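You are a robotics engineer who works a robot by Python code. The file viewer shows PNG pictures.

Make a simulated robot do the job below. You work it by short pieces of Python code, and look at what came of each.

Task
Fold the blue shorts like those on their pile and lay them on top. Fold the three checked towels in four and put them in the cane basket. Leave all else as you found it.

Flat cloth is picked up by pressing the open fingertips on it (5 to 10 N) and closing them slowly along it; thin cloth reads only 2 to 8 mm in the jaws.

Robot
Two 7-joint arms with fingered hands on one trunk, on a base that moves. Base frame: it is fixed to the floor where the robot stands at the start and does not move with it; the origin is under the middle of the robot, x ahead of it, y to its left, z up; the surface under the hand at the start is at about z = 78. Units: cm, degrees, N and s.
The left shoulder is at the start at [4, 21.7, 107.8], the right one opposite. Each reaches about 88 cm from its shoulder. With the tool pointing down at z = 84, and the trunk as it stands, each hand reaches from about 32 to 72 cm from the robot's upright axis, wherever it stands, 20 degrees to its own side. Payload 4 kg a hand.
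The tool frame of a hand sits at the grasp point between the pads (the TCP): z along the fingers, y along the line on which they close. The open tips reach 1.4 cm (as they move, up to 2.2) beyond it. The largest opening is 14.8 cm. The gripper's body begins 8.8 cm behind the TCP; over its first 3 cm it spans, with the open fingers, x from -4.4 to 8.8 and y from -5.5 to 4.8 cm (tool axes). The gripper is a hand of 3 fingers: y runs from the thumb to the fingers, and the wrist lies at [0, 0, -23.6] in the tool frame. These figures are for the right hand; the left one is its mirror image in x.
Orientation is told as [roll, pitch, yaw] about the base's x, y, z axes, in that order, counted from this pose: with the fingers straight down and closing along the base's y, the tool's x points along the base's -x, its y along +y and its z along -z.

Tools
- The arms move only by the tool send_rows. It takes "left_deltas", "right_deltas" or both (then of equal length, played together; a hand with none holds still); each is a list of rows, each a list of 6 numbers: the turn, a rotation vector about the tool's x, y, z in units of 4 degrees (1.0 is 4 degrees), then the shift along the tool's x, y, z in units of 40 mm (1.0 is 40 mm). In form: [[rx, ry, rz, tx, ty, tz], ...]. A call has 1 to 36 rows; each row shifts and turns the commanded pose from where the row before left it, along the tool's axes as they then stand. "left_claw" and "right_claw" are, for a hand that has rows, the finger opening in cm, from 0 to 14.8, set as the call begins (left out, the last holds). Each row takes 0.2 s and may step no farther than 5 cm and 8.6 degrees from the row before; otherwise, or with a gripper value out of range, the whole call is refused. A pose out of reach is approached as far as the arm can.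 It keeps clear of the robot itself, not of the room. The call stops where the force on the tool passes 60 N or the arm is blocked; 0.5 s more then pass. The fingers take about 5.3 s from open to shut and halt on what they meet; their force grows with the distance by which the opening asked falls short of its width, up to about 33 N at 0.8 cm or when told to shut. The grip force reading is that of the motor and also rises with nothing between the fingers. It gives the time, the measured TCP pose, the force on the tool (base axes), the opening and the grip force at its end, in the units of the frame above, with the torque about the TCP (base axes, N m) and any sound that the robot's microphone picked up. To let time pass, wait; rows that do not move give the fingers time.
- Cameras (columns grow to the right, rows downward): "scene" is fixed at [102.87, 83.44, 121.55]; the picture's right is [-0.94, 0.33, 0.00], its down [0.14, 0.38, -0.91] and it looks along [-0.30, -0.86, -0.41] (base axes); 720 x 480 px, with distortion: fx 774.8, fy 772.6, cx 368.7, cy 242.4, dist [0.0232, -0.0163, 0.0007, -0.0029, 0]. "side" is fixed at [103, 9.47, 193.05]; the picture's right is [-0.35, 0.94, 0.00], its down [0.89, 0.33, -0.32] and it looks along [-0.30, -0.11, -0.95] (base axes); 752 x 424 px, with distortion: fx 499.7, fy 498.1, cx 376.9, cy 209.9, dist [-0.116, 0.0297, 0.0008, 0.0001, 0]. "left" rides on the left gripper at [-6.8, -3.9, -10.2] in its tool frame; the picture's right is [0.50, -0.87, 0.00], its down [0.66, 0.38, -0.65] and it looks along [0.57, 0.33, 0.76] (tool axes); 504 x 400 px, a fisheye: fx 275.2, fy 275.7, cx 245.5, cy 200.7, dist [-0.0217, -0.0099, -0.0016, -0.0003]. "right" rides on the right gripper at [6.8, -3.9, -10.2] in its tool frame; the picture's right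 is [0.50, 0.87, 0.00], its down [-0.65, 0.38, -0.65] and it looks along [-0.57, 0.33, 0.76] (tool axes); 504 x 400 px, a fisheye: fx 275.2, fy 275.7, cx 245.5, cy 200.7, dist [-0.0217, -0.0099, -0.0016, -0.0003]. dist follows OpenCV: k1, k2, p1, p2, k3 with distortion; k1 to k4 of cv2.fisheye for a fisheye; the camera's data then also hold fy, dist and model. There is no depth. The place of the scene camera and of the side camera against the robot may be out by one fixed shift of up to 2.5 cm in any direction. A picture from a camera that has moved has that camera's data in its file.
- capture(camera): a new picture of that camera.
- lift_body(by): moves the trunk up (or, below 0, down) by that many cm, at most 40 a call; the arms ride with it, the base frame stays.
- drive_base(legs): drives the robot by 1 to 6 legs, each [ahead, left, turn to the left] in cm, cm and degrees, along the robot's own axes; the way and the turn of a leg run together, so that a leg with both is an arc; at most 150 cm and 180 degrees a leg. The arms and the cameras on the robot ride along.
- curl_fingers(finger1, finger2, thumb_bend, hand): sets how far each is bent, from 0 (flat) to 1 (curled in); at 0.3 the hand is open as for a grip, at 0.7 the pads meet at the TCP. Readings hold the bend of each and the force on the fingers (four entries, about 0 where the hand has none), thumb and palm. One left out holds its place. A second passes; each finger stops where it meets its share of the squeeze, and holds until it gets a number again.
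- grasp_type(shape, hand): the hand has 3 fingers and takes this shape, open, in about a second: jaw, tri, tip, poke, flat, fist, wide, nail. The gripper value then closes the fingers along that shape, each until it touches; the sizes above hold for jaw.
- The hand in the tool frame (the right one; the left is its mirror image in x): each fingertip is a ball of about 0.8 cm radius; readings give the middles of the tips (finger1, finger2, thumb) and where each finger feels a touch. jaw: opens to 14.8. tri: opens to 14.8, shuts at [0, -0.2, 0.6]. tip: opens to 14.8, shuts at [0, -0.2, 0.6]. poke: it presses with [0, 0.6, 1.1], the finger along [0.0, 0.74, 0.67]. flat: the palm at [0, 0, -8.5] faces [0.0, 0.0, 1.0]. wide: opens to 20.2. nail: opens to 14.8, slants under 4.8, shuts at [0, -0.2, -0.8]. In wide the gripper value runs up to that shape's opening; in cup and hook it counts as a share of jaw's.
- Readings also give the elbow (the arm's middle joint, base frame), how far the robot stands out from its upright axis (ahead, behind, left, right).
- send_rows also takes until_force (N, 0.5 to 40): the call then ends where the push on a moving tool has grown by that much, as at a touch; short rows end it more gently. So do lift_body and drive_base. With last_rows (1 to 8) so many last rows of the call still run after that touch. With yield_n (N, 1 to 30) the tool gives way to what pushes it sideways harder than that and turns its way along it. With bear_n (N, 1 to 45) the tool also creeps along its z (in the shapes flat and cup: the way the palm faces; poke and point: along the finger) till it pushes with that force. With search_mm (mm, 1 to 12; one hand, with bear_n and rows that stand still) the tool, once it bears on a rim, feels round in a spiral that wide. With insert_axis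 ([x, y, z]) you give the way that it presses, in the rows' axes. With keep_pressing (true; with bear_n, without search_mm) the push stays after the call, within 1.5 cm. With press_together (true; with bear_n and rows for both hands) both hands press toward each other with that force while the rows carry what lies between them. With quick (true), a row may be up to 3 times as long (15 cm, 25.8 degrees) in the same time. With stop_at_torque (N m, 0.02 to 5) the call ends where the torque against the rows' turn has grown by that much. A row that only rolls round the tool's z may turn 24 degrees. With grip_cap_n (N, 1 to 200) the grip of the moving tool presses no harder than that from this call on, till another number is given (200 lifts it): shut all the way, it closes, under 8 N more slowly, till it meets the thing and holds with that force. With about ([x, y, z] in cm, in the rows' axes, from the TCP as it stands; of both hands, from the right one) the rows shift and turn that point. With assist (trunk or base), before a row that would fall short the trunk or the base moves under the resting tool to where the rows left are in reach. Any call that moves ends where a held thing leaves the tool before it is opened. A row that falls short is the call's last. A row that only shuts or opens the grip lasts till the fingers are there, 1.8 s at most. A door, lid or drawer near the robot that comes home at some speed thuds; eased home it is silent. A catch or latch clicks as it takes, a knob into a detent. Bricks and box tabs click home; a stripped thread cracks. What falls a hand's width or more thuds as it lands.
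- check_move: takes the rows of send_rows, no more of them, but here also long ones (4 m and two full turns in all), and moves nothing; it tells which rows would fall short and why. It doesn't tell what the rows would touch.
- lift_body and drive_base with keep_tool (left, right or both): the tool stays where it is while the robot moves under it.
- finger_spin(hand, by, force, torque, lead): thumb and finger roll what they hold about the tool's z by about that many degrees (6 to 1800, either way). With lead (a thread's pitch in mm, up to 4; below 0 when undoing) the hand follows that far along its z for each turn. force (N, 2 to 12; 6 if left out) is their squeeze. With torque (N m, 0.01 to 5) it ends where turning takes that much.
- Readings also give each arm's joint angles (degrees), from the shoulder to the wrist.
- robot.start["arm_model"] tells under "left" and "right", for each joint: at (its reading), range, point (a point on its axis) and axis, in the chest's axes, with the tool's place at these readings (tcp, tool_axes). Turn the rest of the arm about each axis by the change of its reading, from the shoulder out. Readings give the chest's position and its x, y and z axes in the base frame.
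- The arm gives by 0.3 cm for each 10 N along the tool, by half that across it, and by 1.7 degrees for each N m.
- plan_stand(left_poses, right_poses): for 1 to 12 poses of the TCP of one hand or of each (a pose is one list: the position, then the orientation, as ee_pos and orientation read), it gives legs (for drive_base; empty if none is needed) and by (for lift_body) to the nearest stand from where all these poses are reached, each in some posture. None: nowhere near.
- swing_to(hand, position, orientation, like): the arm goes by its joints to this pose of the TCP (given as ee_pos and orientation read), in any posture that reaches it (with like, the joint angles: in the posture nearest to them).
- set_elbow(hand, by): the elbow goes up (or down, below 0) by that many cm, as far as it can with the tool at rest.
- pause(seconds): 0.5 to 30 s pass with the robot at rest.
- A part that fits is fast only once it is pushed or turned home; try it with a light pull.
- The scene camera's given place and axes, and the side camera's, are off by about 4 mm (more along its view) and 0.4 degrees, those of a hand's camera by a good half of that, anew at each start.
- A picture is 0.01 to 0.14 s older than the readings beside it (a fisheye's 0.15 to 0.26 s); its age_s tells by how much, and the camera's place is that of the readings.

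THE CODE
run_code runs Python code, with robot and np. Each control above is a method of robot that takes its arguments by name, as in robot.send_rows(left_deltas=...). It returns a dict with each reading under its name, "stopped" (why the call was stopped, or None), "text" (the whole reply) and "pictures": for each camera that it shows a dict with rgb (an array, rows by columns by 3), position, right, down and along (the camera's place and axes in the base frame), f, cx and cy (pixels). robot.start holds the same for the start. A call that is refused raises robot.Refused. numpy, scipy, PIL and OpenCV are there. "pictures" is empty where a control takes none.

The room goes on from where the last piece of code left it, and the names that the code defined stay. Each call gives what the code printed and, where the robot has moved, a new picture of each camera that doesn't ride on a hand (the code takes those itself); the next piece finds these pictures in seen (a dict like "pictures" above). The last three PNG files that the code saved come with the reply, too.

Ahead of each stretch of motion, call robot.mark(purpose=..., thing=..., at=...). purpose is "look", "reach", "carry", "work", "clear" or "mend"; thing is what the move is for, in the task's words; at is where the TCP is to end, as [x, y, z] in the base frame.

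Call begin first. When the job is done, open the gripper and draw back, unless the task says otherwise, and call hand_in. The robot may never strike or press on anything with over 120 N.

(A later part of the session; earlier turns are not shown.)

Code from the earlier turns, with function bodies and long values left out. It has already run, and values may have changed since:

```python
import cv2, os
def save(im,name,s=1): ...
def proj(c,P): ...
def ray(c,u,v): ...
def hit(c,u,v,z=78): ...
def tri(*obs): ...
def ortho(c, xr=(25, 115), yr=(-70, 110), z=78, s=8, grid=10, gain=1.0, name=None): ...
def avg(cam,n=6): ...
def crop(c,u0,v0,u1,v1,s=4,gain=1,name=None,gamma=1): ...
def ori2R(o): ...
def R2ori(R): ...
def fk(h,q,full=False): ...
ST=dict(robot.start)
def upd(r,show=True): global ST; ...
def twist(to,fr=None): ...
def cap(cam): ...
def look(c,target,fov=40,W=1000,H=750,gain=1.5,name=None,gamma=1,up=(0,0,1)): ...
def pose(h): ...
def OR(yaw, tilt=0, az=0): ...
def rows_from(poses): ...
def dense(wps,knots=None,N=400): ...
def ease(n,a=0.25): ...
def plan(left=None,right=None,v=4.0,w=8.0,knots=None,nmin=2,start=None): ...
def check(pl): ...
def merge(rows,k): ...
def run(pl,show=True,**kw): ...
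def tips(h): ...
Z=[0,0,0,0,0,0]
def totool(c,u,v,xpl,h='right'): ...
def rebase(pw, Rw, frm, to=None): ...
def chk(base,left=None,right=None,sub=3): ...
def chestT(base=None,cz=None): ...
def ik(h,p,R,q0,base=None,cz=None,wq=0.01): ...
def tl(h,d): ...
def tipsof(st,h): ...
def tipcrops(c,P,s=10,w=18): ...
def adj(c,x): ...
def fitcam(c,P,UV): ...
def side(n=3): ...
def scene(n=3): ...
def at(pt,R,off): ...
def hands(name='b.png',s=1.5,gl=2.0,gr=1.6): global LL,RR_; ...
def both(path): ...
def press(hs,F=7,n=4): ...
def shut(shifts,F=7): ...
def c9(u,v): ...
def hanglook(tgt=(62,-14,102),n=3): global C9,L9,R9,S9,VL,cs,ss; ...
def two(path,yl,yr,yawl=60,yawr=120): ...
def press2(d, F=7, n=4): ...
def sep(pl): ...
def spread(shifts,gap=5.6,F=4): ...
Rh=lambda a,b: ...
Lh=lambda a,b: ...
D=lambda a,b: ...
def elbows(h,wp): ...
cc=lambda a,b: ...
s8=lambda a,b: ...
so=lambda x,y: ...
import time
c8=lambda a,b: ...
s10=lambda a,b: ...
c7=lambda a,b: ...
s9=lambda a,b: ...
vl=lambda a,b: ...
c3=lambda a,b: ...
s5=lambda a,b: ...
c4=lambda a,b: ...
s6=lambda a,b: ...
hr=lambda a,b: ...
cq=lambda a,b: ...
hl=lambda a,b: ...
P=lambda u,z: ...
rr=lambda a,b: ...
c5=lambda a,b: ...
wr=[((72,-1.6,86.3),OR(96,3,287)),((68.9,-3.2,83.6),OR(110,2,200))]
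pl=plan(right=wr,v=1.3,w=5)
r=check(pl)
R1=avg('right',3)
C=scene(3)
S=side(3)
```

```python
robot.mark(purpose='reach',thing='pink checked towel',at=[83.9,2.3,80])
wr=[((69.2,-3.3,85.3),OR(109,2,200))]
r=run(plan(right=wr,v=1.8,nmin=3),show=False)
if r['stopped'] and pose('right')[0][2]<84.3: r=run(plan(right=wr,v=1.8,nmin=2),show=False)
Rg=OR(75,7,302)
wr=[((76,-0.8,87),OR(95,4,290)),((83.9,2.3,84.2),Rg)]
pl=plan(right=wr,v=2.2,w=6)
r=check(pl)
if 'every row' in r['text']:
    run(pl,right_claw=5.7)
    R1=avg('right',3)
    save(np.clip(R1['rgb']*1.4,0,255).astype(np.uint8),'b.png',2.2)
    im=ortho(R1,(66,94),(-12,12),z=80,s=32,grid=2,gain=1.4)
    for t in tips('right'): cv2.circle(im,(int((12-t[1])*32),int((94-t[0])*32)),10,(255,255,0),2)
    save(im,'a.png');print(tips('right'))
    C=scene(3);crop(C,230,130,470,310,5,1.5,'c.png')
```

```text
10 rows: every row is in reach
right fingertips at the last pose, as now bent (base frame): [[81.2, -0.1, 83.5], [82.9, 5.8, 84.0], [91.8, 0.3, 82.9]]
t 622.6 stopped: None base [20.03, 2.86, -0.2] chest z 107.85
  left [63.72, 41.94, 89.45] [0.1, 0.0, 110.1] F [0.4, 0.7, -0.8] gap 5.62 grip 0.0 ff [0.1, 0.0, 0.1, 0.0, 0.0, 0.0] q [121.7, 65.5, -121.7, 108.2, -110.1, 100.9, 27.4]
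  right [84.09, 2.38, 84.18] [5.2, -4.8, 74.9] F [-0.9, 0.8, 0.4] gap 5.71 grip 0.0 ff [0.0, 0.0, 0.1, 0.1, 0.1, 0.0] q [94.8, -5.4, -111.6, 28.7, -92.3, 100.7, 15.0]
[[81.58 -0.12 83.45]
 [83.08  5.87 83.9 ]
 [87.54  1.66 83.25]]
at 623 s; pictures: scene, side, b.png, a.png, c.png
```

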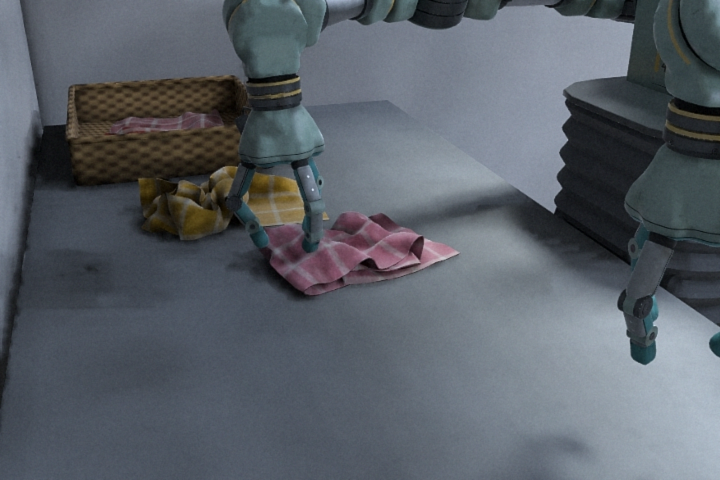

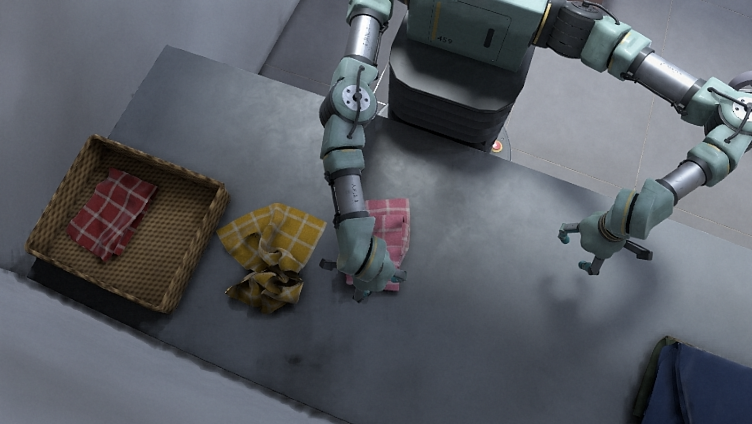

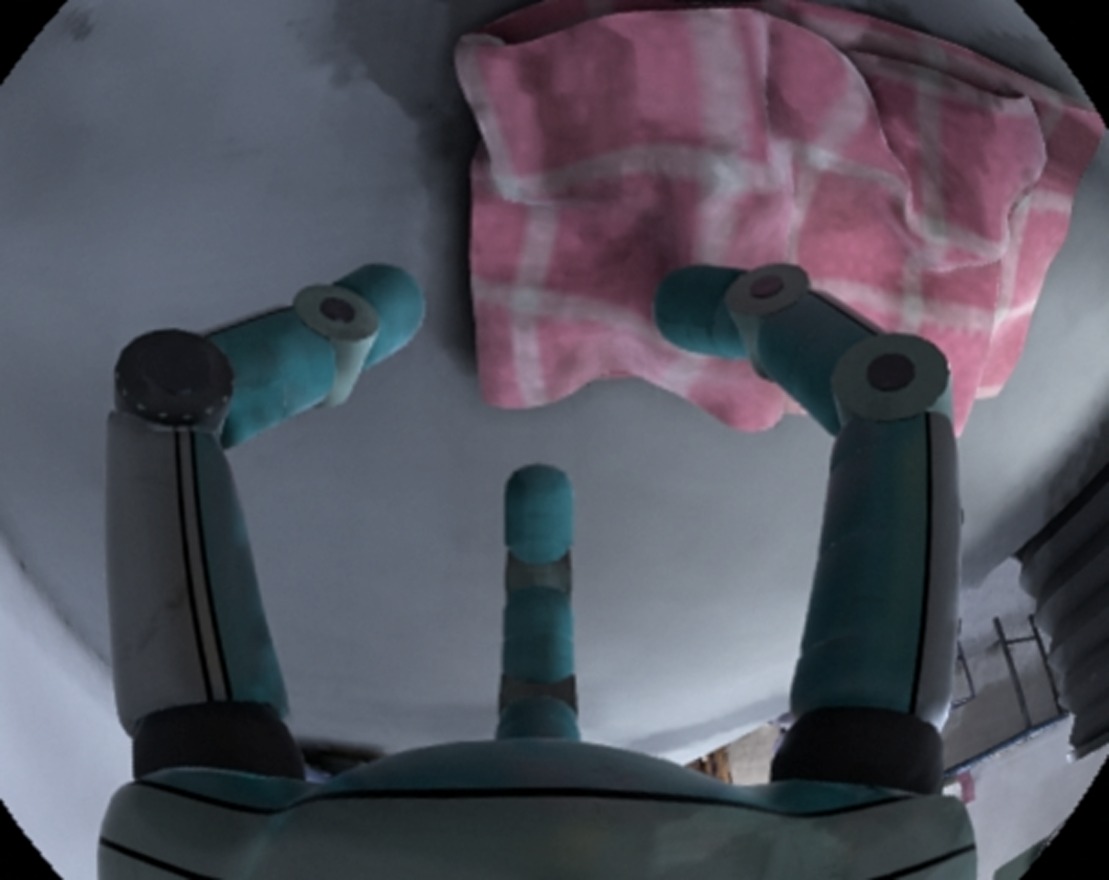

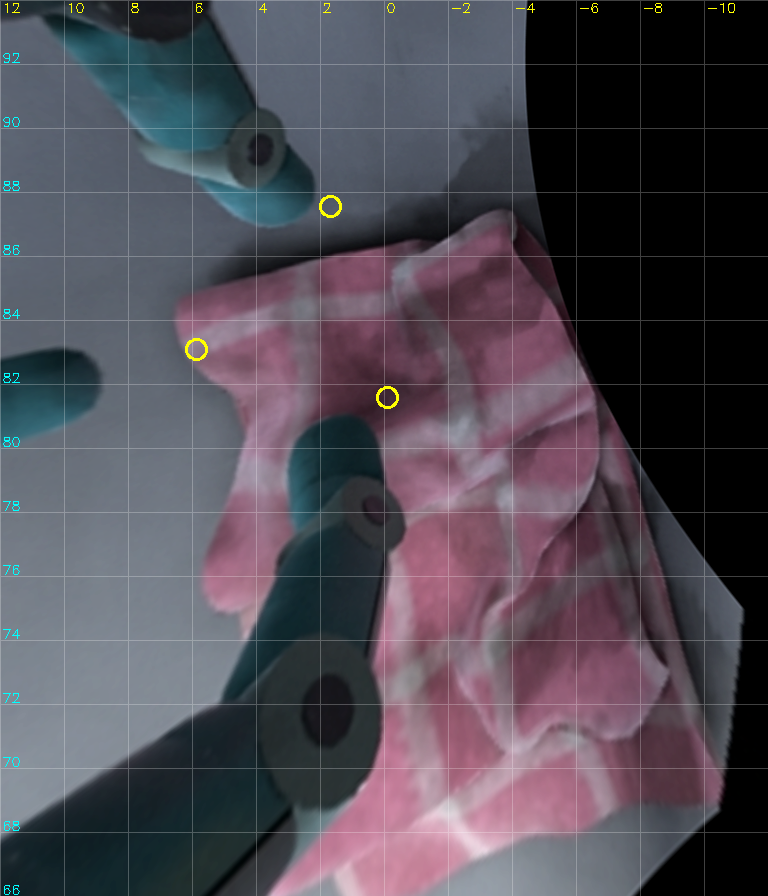

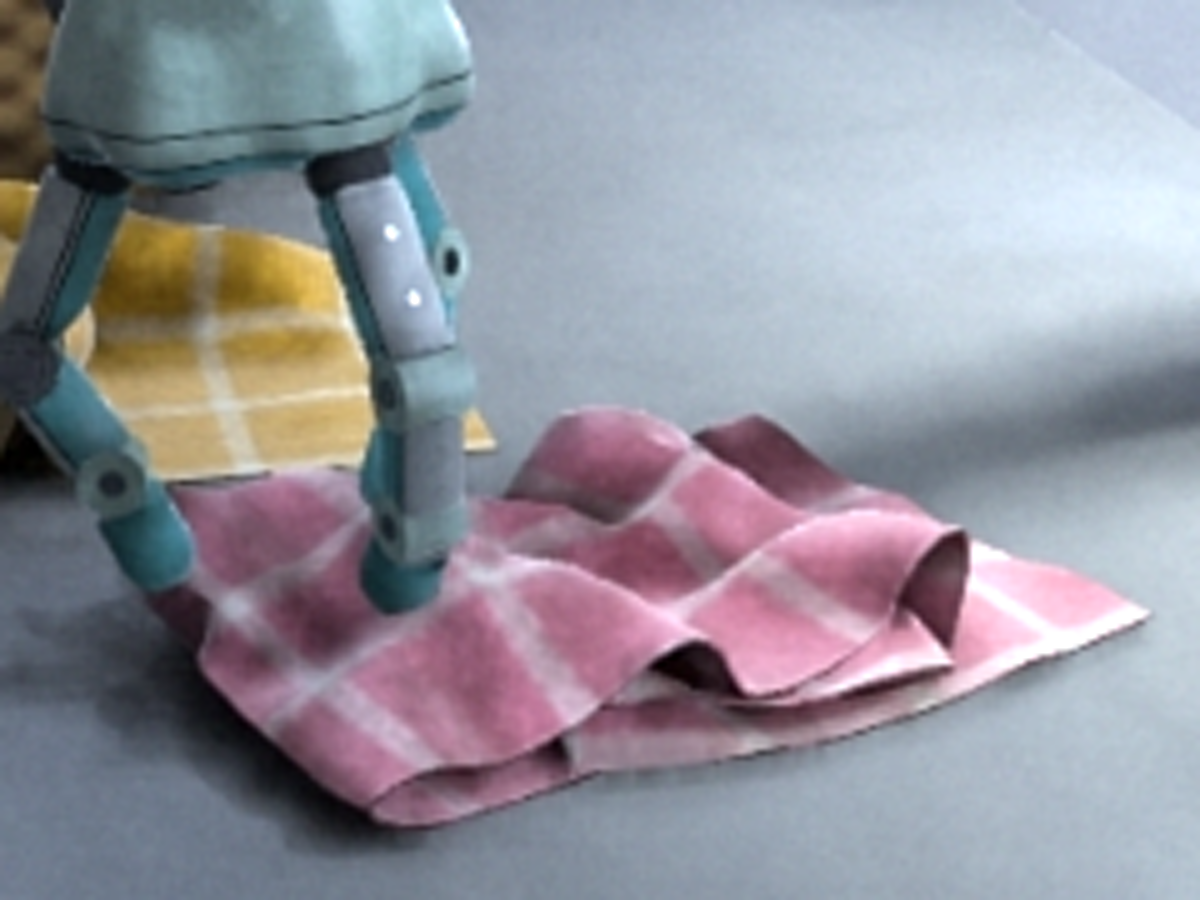

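```python
run(plan(right=[((83.7,2.1,81.8),OR(75,7,302))],v=1.2,nmin=2),show=False)
press2({'right':(0,0)},10,n=5)
if ST['right_wrist_force'][2]<8: upd(robot.send_rows(right_deltas=[Z]*3,bear_n=10,keep_pressing=True))
print(tips('right'))
upd(robot.curl_fingers(finger1=.76,thumb_bend=.76,finger2=.43,hand='right'));print(ST['right_bend'],ST['right_fingertips'])
R1=avg('right',2);save(np.clip(R1['rgb']*1.5,0,255).astype(np.uint8),'b.png',2)
C=scene(2);crop(C,230,130,470,310,5,1.5,'c.png')
```

```text
t 627.0 stopped: None base [20.04, 2.86, -0.2] chest z 107.85
  left [63.68, 41.96, 89.46] [0.1, 0.0, 110.2] F [0.6, 0.5, -0.6] gap 5.62 grip 0.0 ff [0.0, 0.0, 0.1, 0.0, 0.0, 0.0] q [121.6, 65.4, -121.7, 108.0, -110.1, 100.8, 27.4]
  right [83.37, 2.0, 80.07] [5.3, -4.4, 74.9] F [0.4, 1.1, 11.3] gap 5.62 grip 0.0 ff [0.0, 0.0, 0.1, 0.0, 0.1, 0.1] q [91.4, -3.6, -111.3, 32.8, -92.9, 95.6, 19.3]
[[80.86 -0.51 79.36]
 [82.36  5.49 79.77]
 [86.82  1.28 79.13]]
t 628.4 stopped: None base [20.03, 2.86, -0.2] chest z 107.85
  left [63.69, 41.95, 89.47] [0.1, 0.0, 110.1] F [0.6, 0.2, -0.6] gap 5.62 grip 0.0 ff [0.1, 0.0, 0.1, 0.0, 0.1, 0.1] q [121.6, 65.4, -121.7, 108.0, -110.1, 100.8, 27.3]
  right [83.39, 1.96, 79.92] [5.2, -4.7, 74.9] F [-1.7, -0.9, 8.8] gap 0.23 grip 0.0 ff [0.1, 0.1, 0.1, 0.0, 0.0, 0.1] q [91.3, -3.1, -111.0, 33.7, -93.0, 94.8, 19.9]
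[0.67, 0.43, 0.71] [[1.01, 1.11, 0.49], [-5.03, 2.89, 0.6], [0.0, -0.45, 0.32]]
at 628 s; pictures: scene, side, b.png, c.png
```

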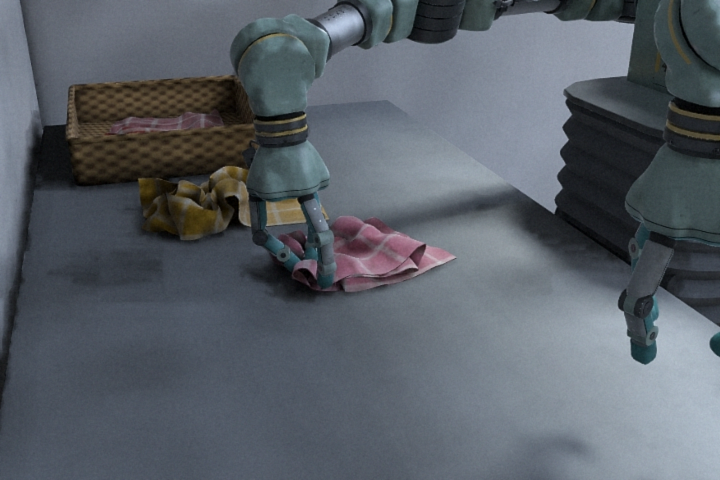

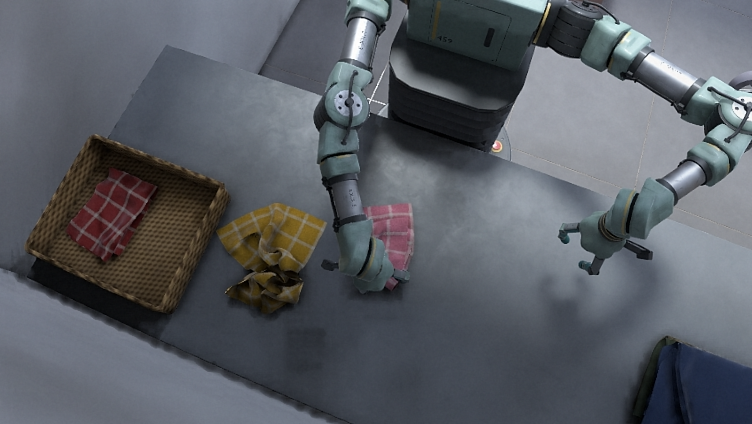

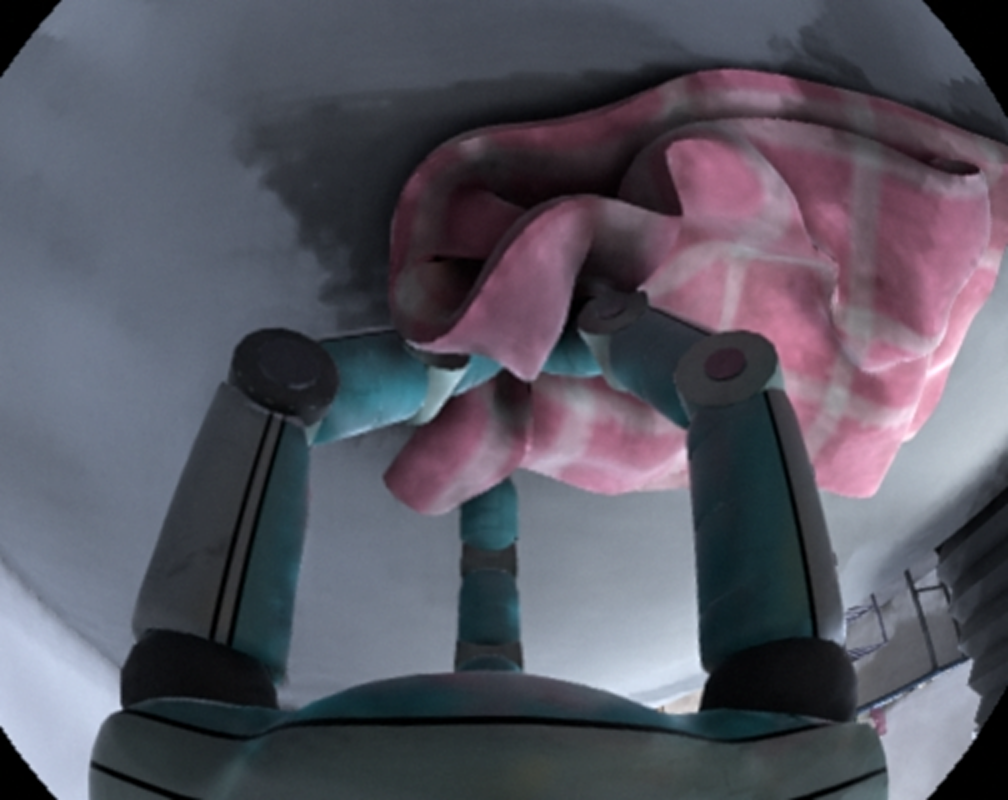

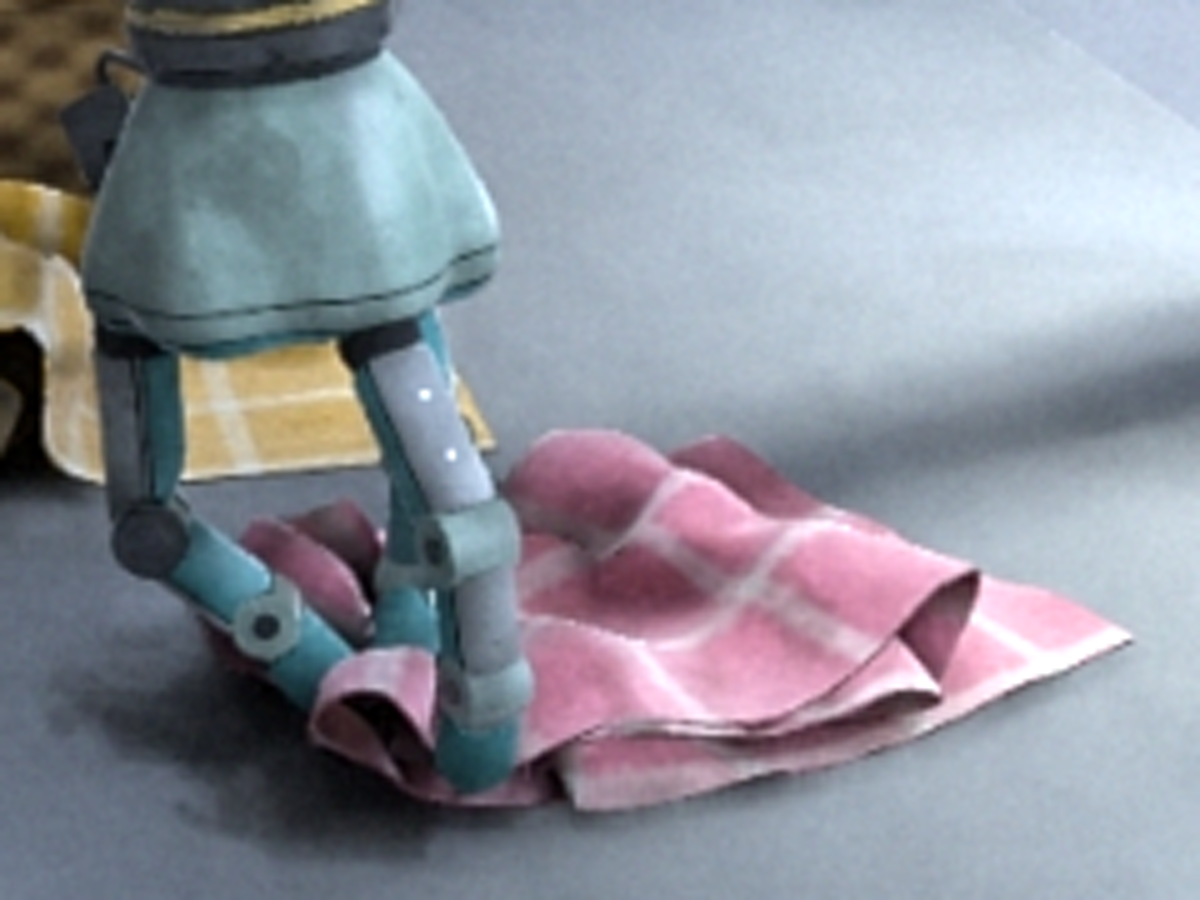

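```python
robot.mark(purpose='carry',thing='pink checked towel',at=[72,-2,103])
wr=[((82.3,1.7,84.5),OR(75,6,300)),((78,0.3,93),OR(76,3,290)),((72,-2,103),OR(85))]
pl=plan(right=wr,v=2.0,w=5)
r=check(pl)
if 'every row' in r['text']:
    run(pl)
    time.sleep(2.2)
    C=scene(2);S=side(2);hands(gl=1.5,gr=1.5)
    crop(C,280,20,470,230,5,1.7,'c.png');crop(S,310,100,440,240,7,1.7,'a.png')
```

```text
17 rows: every row is in reach
right fingertips at the last pose, as now bent (base frame): [[70.7, -2.7, 102.1], [69.5, 3.4, 102.0], [72.3, -1.9, 102.3]]
t 632.9 stopped: None base [20.03, 2.86, -0.2] chest z 107.85
  left [63.72, 41.95, 89.44] [0.1, 0.0, 110.1] F [0.5, 0.4, -0.4] gap 5.62 grip 0.1 ff [0.1, 0.0, 0.1, 0.1, 0.0, 0.0] q [121.6, 65.5, -121.7, 108.0, -110.1, 100.8, 27.3]
  right [71.95, -1.82, 102.62] [-0.2, 0.0, 84.7] F [-0.6, 0.2, -0.8] gap 0.14 grip 0.0 ff [0.1, 0.0, 0.0, 0.1, 0.0, 0.1] q [121.6, 14.0, -107.6, 79.8, -92.1, 105.7, 32.2]
at 634 s; pictures: scene, side, b.png, c.png, a.png
```

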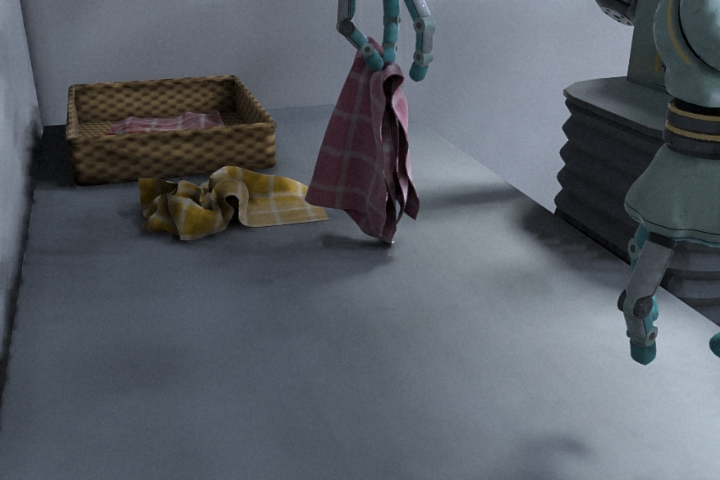

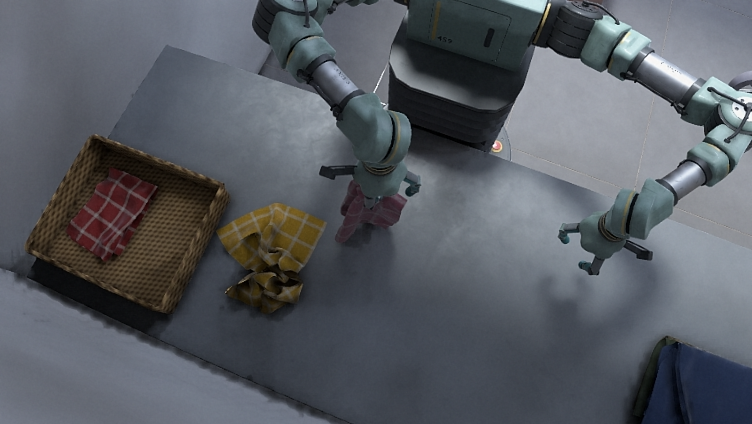

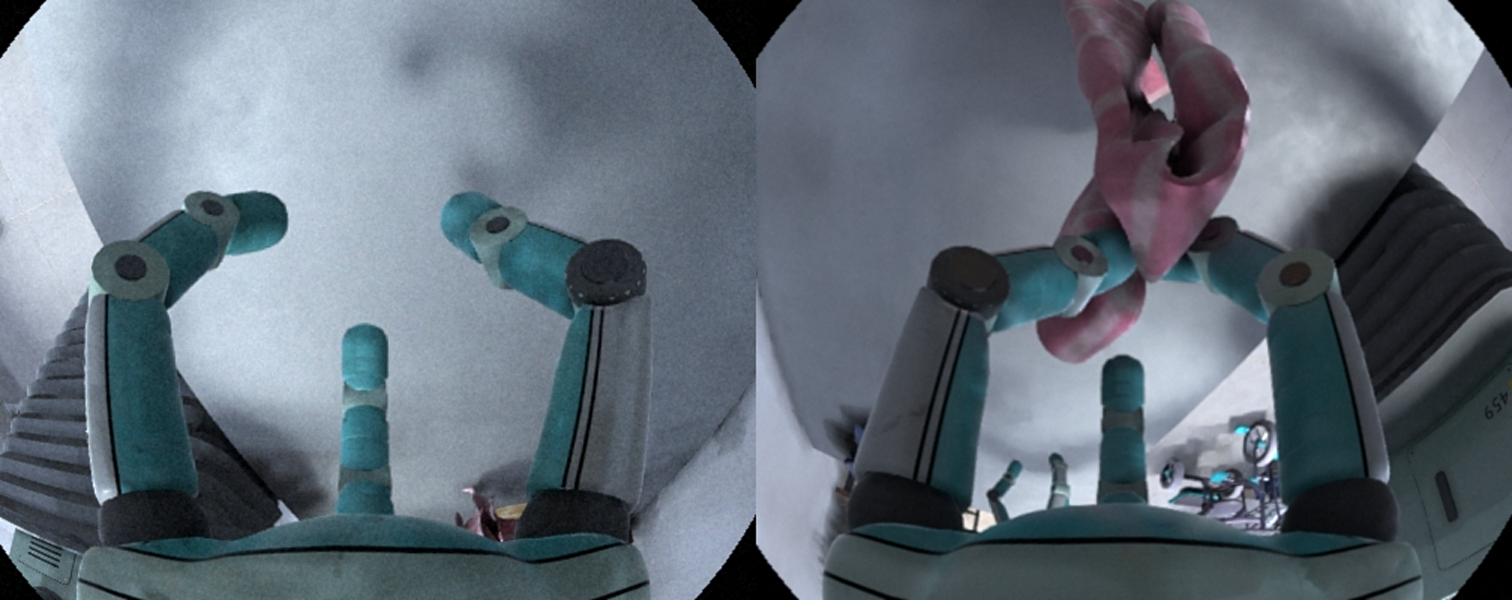

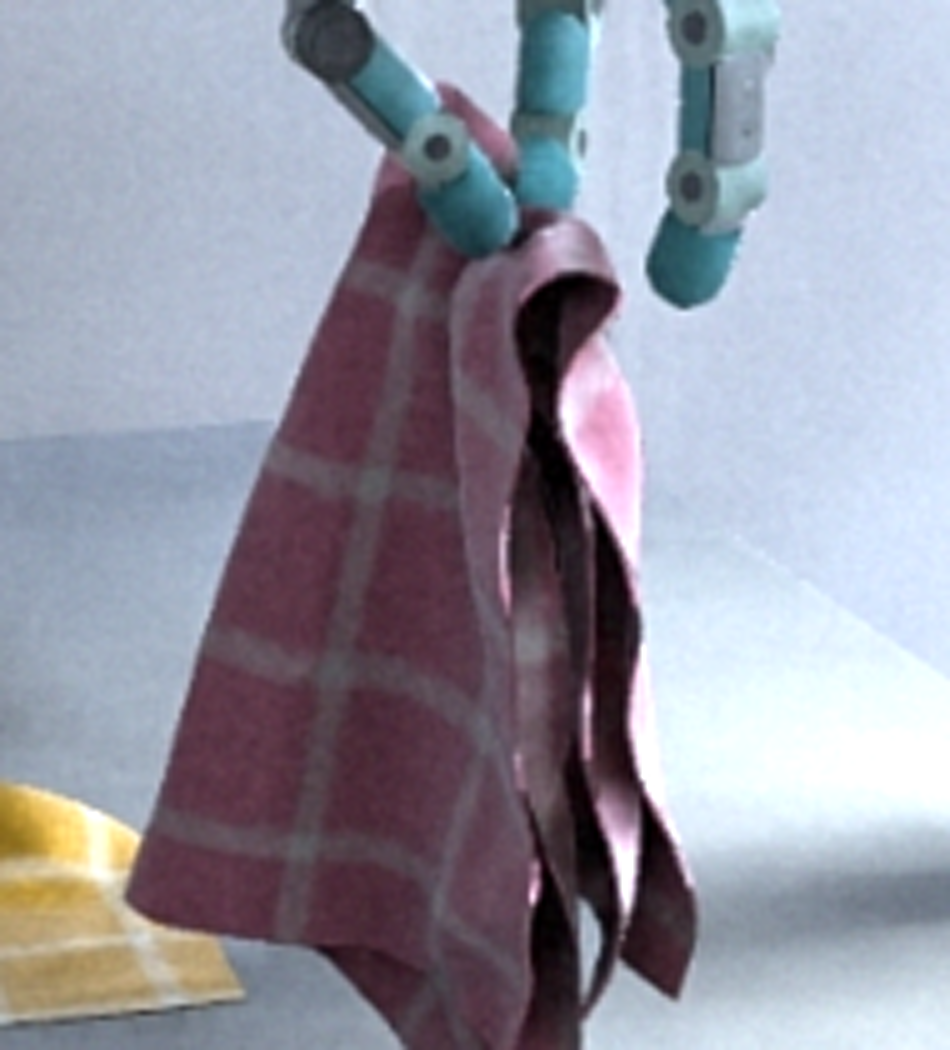

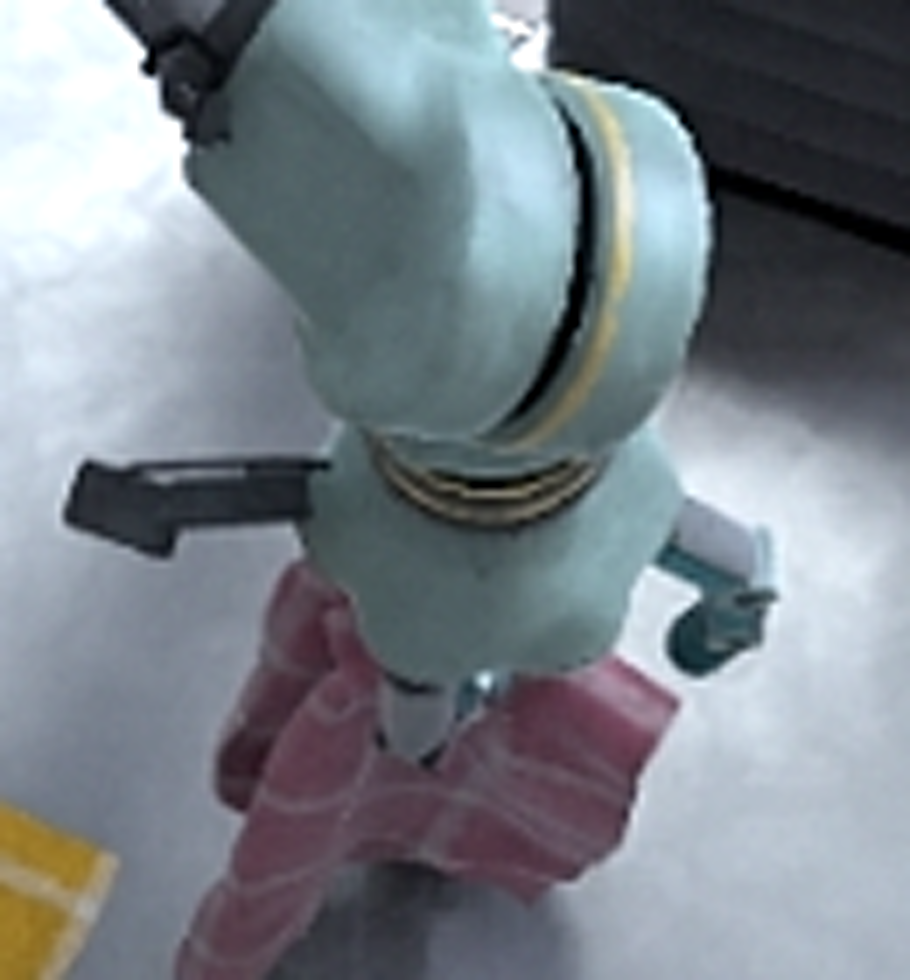

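```python
C=scene(4);S=side(4);L1=avg('left',3);R1=avg('right',3)
crop(C,290,30,450,260,5,1.9,'c.png',gamma=0.85);crop(S,320,160,420,260,9,1.9,'a.png')
VR=look(R1,(73,-3,88),75,W=900,H=900,gain=1.9,up=(0,1,0),name='b.png')
```

```text
at 634 s; pictures: c.png, a.png, b.png
```

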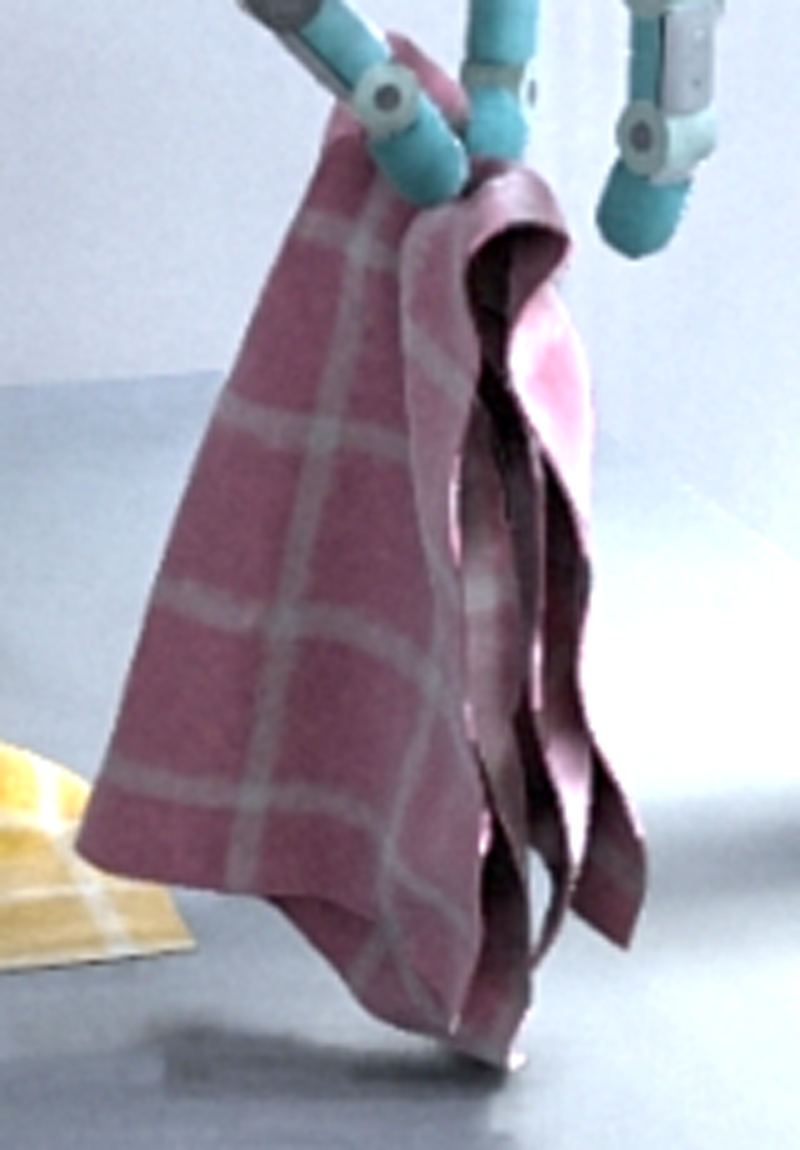

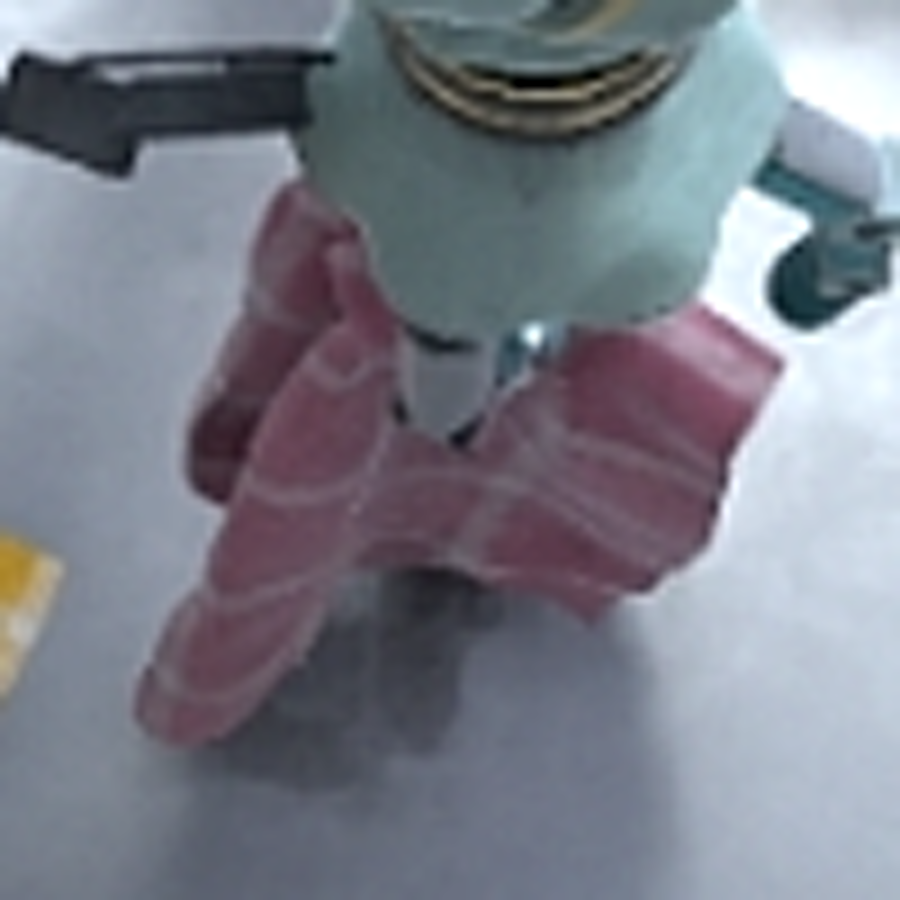

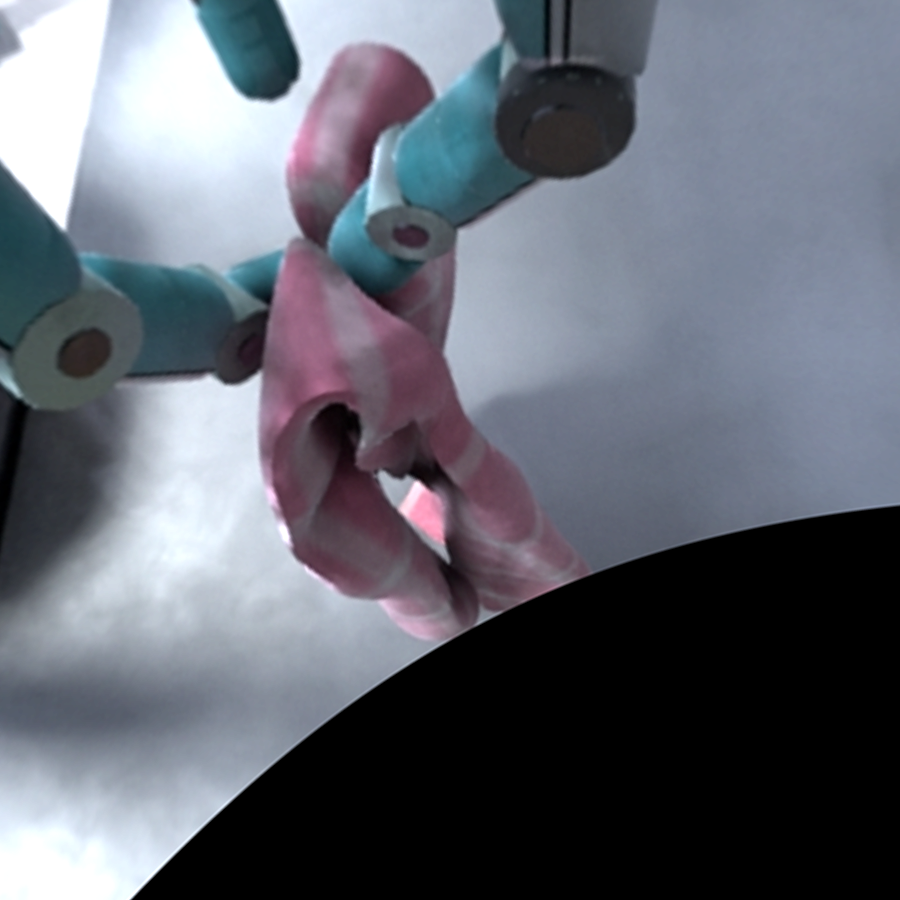

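```python
wr=[((70,-4,108),OR(130)),((68,-8,109),OR(235,5,180))]
pl=plan(right=wr,v=2.0,w=8.3,knots=[0,0.33,1])
r=check(pl)
B=(20.5,-33,0)
wp=[((69,-47.5,105),OR(235,8,180)),((78,-48,101),OR(237,12,180)),((86,-48,96),OR(238,18,180)),((93,-48,89),OR(240,25,180)),((98.5,-48,84),OR(240,32,180)),((101.3,-48,81.8),OR(240,37,180))]
if 'every row' in r['text']:
    robot.mark(purpose='carry',thing='pink checked towel',at=[68.5,-44,109])
    r=run(pl)
    chk(B,right=wp)
```

```text
24 rows: every row is in reach
right fingertips at the last pose, as now bent (base frame): [[69.4, -7.8, 108.6], [67.6, -13.8, 108.3], [67.7, -7.8, 108.6]]
t 639.0 stopped: None base [20.03, 2.86, -0.2] chest z 107.85
  left [63.73, 41.95, 89.43] [0.1, 0.0, 110.1] F [0.3, 0.4, -0.7] gap 5.62 grip 0.0 ff [0.0, 0.0, 0.0, 0.0, 0.0, 0.0] q [121.6, 65.5, -121.7, 107.9, -110.1, 100.8, 27.2]
  right [68.02, -8.01, 108.99] [4.0, 2.9, -124.9] F [-0.6, 1.2, 0.1] gap 0.16 grip 0.1 ff [0.0, 0.1, 0.0, 0.1, 0.0, 0.1] q [131.6, 24.8, -106.9, 92.0, -92.0, 108.2, -117.7]
every row is in reach
right fingertips at the last pose, as now bent (base frame): [[102.1, -12.4, 82.3], [101.2, -18.2, 81.4], [100.7, -12.2, 81.4]]
at 639 s; pictures: scene, side
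```

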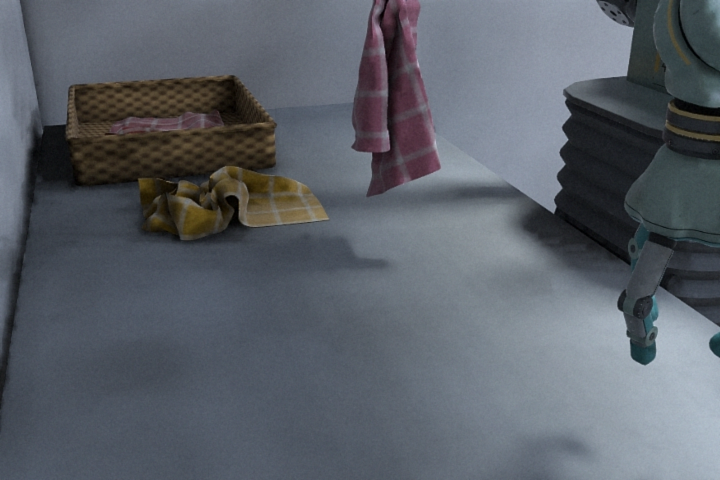

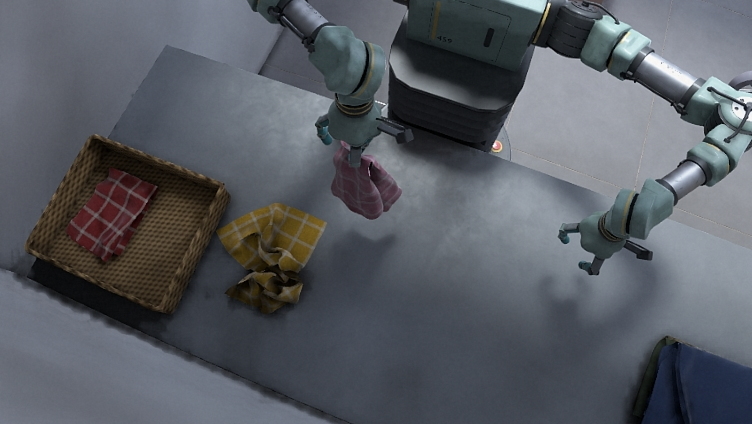

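```python
print(wp)
print(pose('right'), pose('left'))
```

```text
[((69, -47.5, 105), array([[ 0.57,  0.81,  0.14],
       [ 0.82, -0.57, -0.  ],
       [ 0.08,  0.11, -0.99]])), ((78, -48, 101), array([[ 0.53,  0.82,  0.21],
       [ 0.84, -0.54, -0.  ],
       [ 0.11,  0.17, -0.98]])), ((86, -48, 96), array([[ 0.5 ,  0.81,  0.31],
       [ 0.85, -0.53, -0.  ],
       [ 0.16,  0.26, -0.95]])), ((93, -48, 89), array([[ 0.45,  0.78,  0.42],
       [ 0.87, -0.5 , -0.  ],
       [ 0.21,  0.37, -0.91]])), ((98.5, -48, 84), array([[ 0.42,  0.73,  0.53],
       [ 0.87, -0.5 , -0.  ],
       [ 0.26,  0.46, -0.85]])), ((101.3, -48, 81.8), array([[ 0.4 ,  0.69,  0.6 ],
       [ 0.87, -0.5 , -0.  ],
       [ 0.3 ,  0.52, -0.8 ]]))]
(array([ 68.02,  -8.01, 108.99]), array([[ 0.57,  0.82,  0.09],
       [ 0.82, -0.57,  0.  ],
       [ 0.05,  0.07, -1.  ]])) (array([63.73, 41.95, 89.43]), array([[ 0.34, -0.94, -0.  ],
       [-0.94, -0.34, -0.  ],
       [ 0.  ,  0.  , -1.  ]]))
at 639 s; pictures: none, as the robot has not moved
```

```python
hanglook((68,-8,99))
S=side(3);ortho(S,(40,115),(-88,20),78.5,8,10,1.4,'d.png')
print({k:v for k,v in ST.items() if 'stand' in k or 'elbow' in k})
```

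```text
side crop 287 61 scene crop 281 0 scale 4
{'left_elbow': [39.7, 56.6, 115.7], 'right_elbow': [50.3, -31.5, 130.1], 'stands out': [53.0, 28.0, 62.0, 42.0]}
at 640 s; pictures: c.png, b.png, d.png
```

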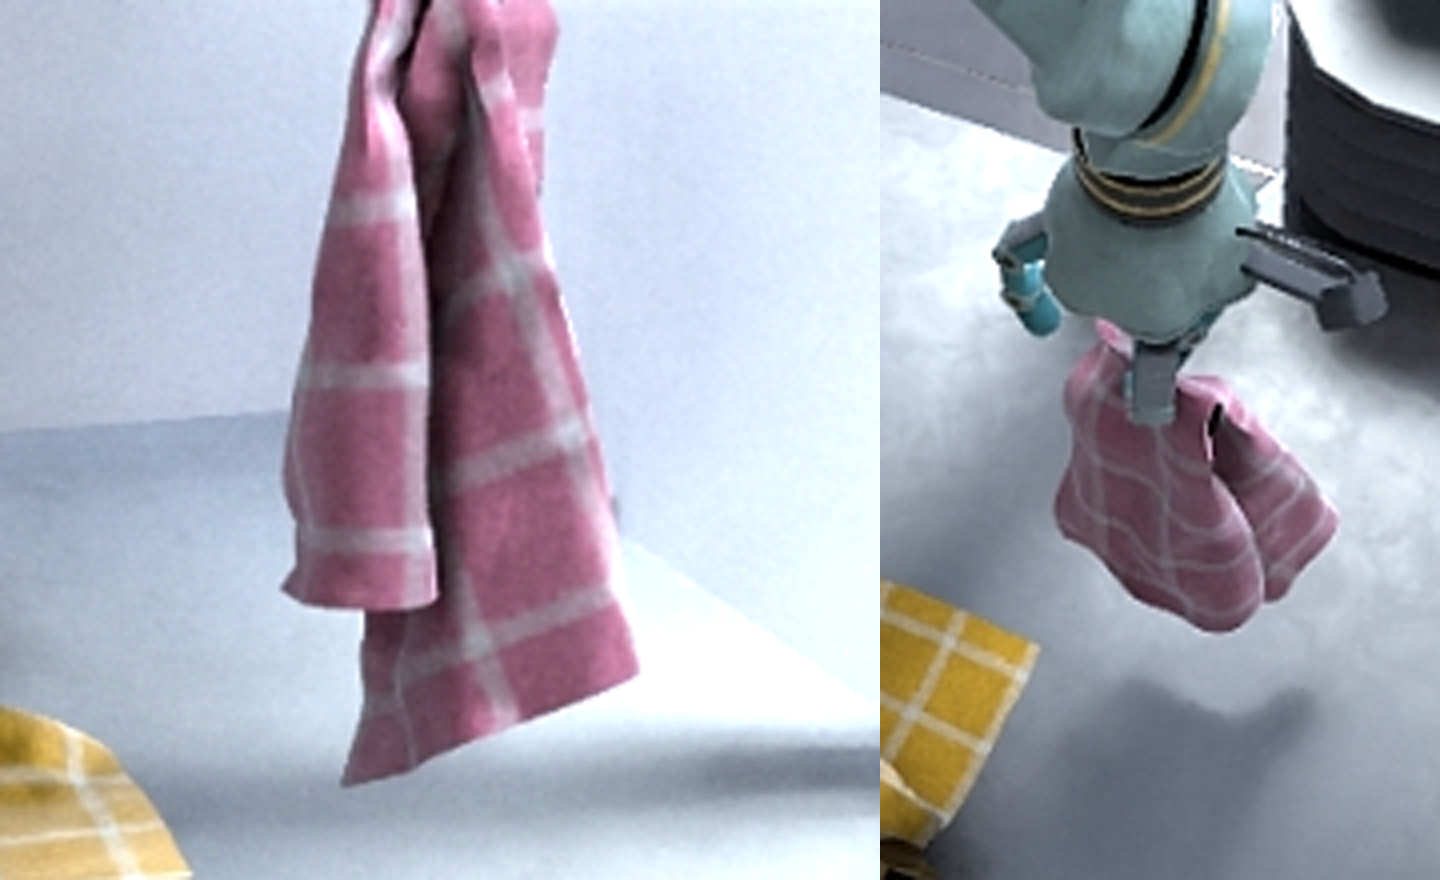

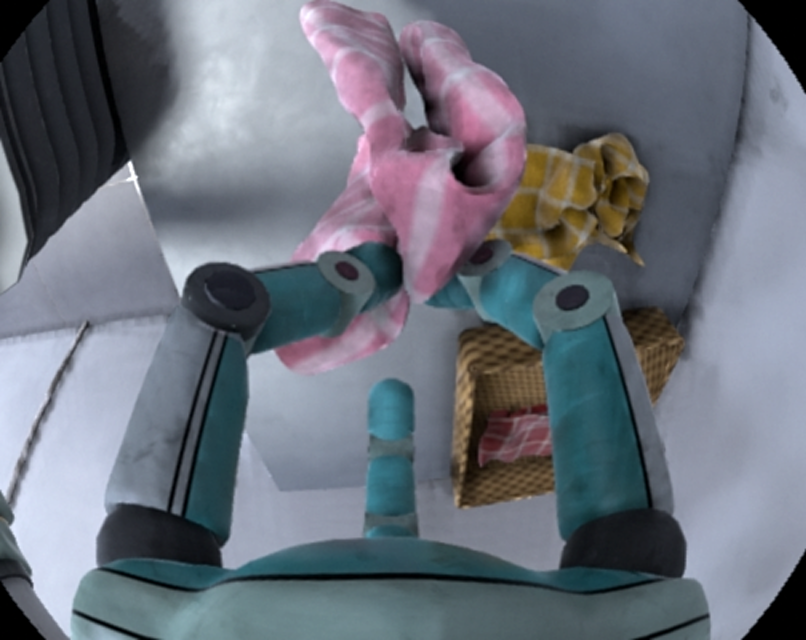

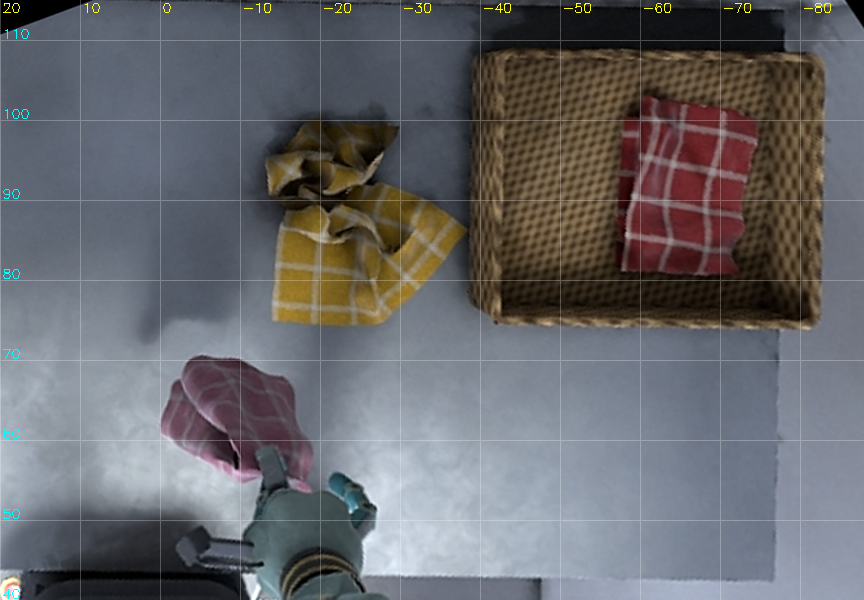

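```python
robot.mark(purpose="carry",thing="pink checked towel, folded in four",at=[101.3,-48,81.8])
r=upd(robot.drive_base(legs=[twist((20.5,-33,0))]))
print(pose('right')[0])
pl=plan(right=wp,v=3.0,w=6)
c=check(pl);print(len(pl['right_deltas']))
elbows('right',wp)
hanglook((68.5,-44,97))
```

```text
t 642.7 stopped: None base [21.39, -34.14, 0.3] chest z 107.85
  left [64.07, 5.68, 89.42] [0.1, 0.0, 110.7] F [0.5, 1.0, -0.4] gap 5.62 grip 0.1 ff [0.0, 0.0, 0.1, 0.0, 0.0, 0.0] q [121.6, 65.5, -121.7, 107.9, -110.1, 100.8, 27.2]
  right [68.85, -44.21, 108.98] [4.0, 2.8, -124.3] F [-0.8, 0.5, 0.3] gap 0.16 grip 0.1 ff [0.0, 0.0, 0.0, 0.0, 0.1, 0.0] q [131.7, 24.7, -106.9, 92.0, -92.0, 108.3, -117.7]
[ 68.85 -44.21 108.98]
23 rows: every row is in reach
right fingertips at the last pose, as now bent (base frame): [[102.6, -48.0, 82.3], [101.7, -53.8, 81.4], [101.2, -47.8, 81.4]]
23
[ 69.  -47.5 105. ] err 0.00 elbow [ 52.  -71.8 127.8]
[ 78 -48 101] err 0.00 elbow [ 55.3 -69.5 124.6]
[ 86 -48  96] err 0.00 elbow [ 58.3 -67.  120.3]
[ 93 -48  89] err 0.00 elbow [ 60.7 -64.3 114.4]
[ 98.5 -48.   84. ] err 0.00 elbow [ 61.9 -61.1 109.1]
[101.3 -48.   81.8] err 0.00 elbow [ 62.1 -59.  106.3]
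side crop 133 14 scene crop 200 0 scale 4
at 644 s; pictures: scene, side, a.png, c.png, b.png
```

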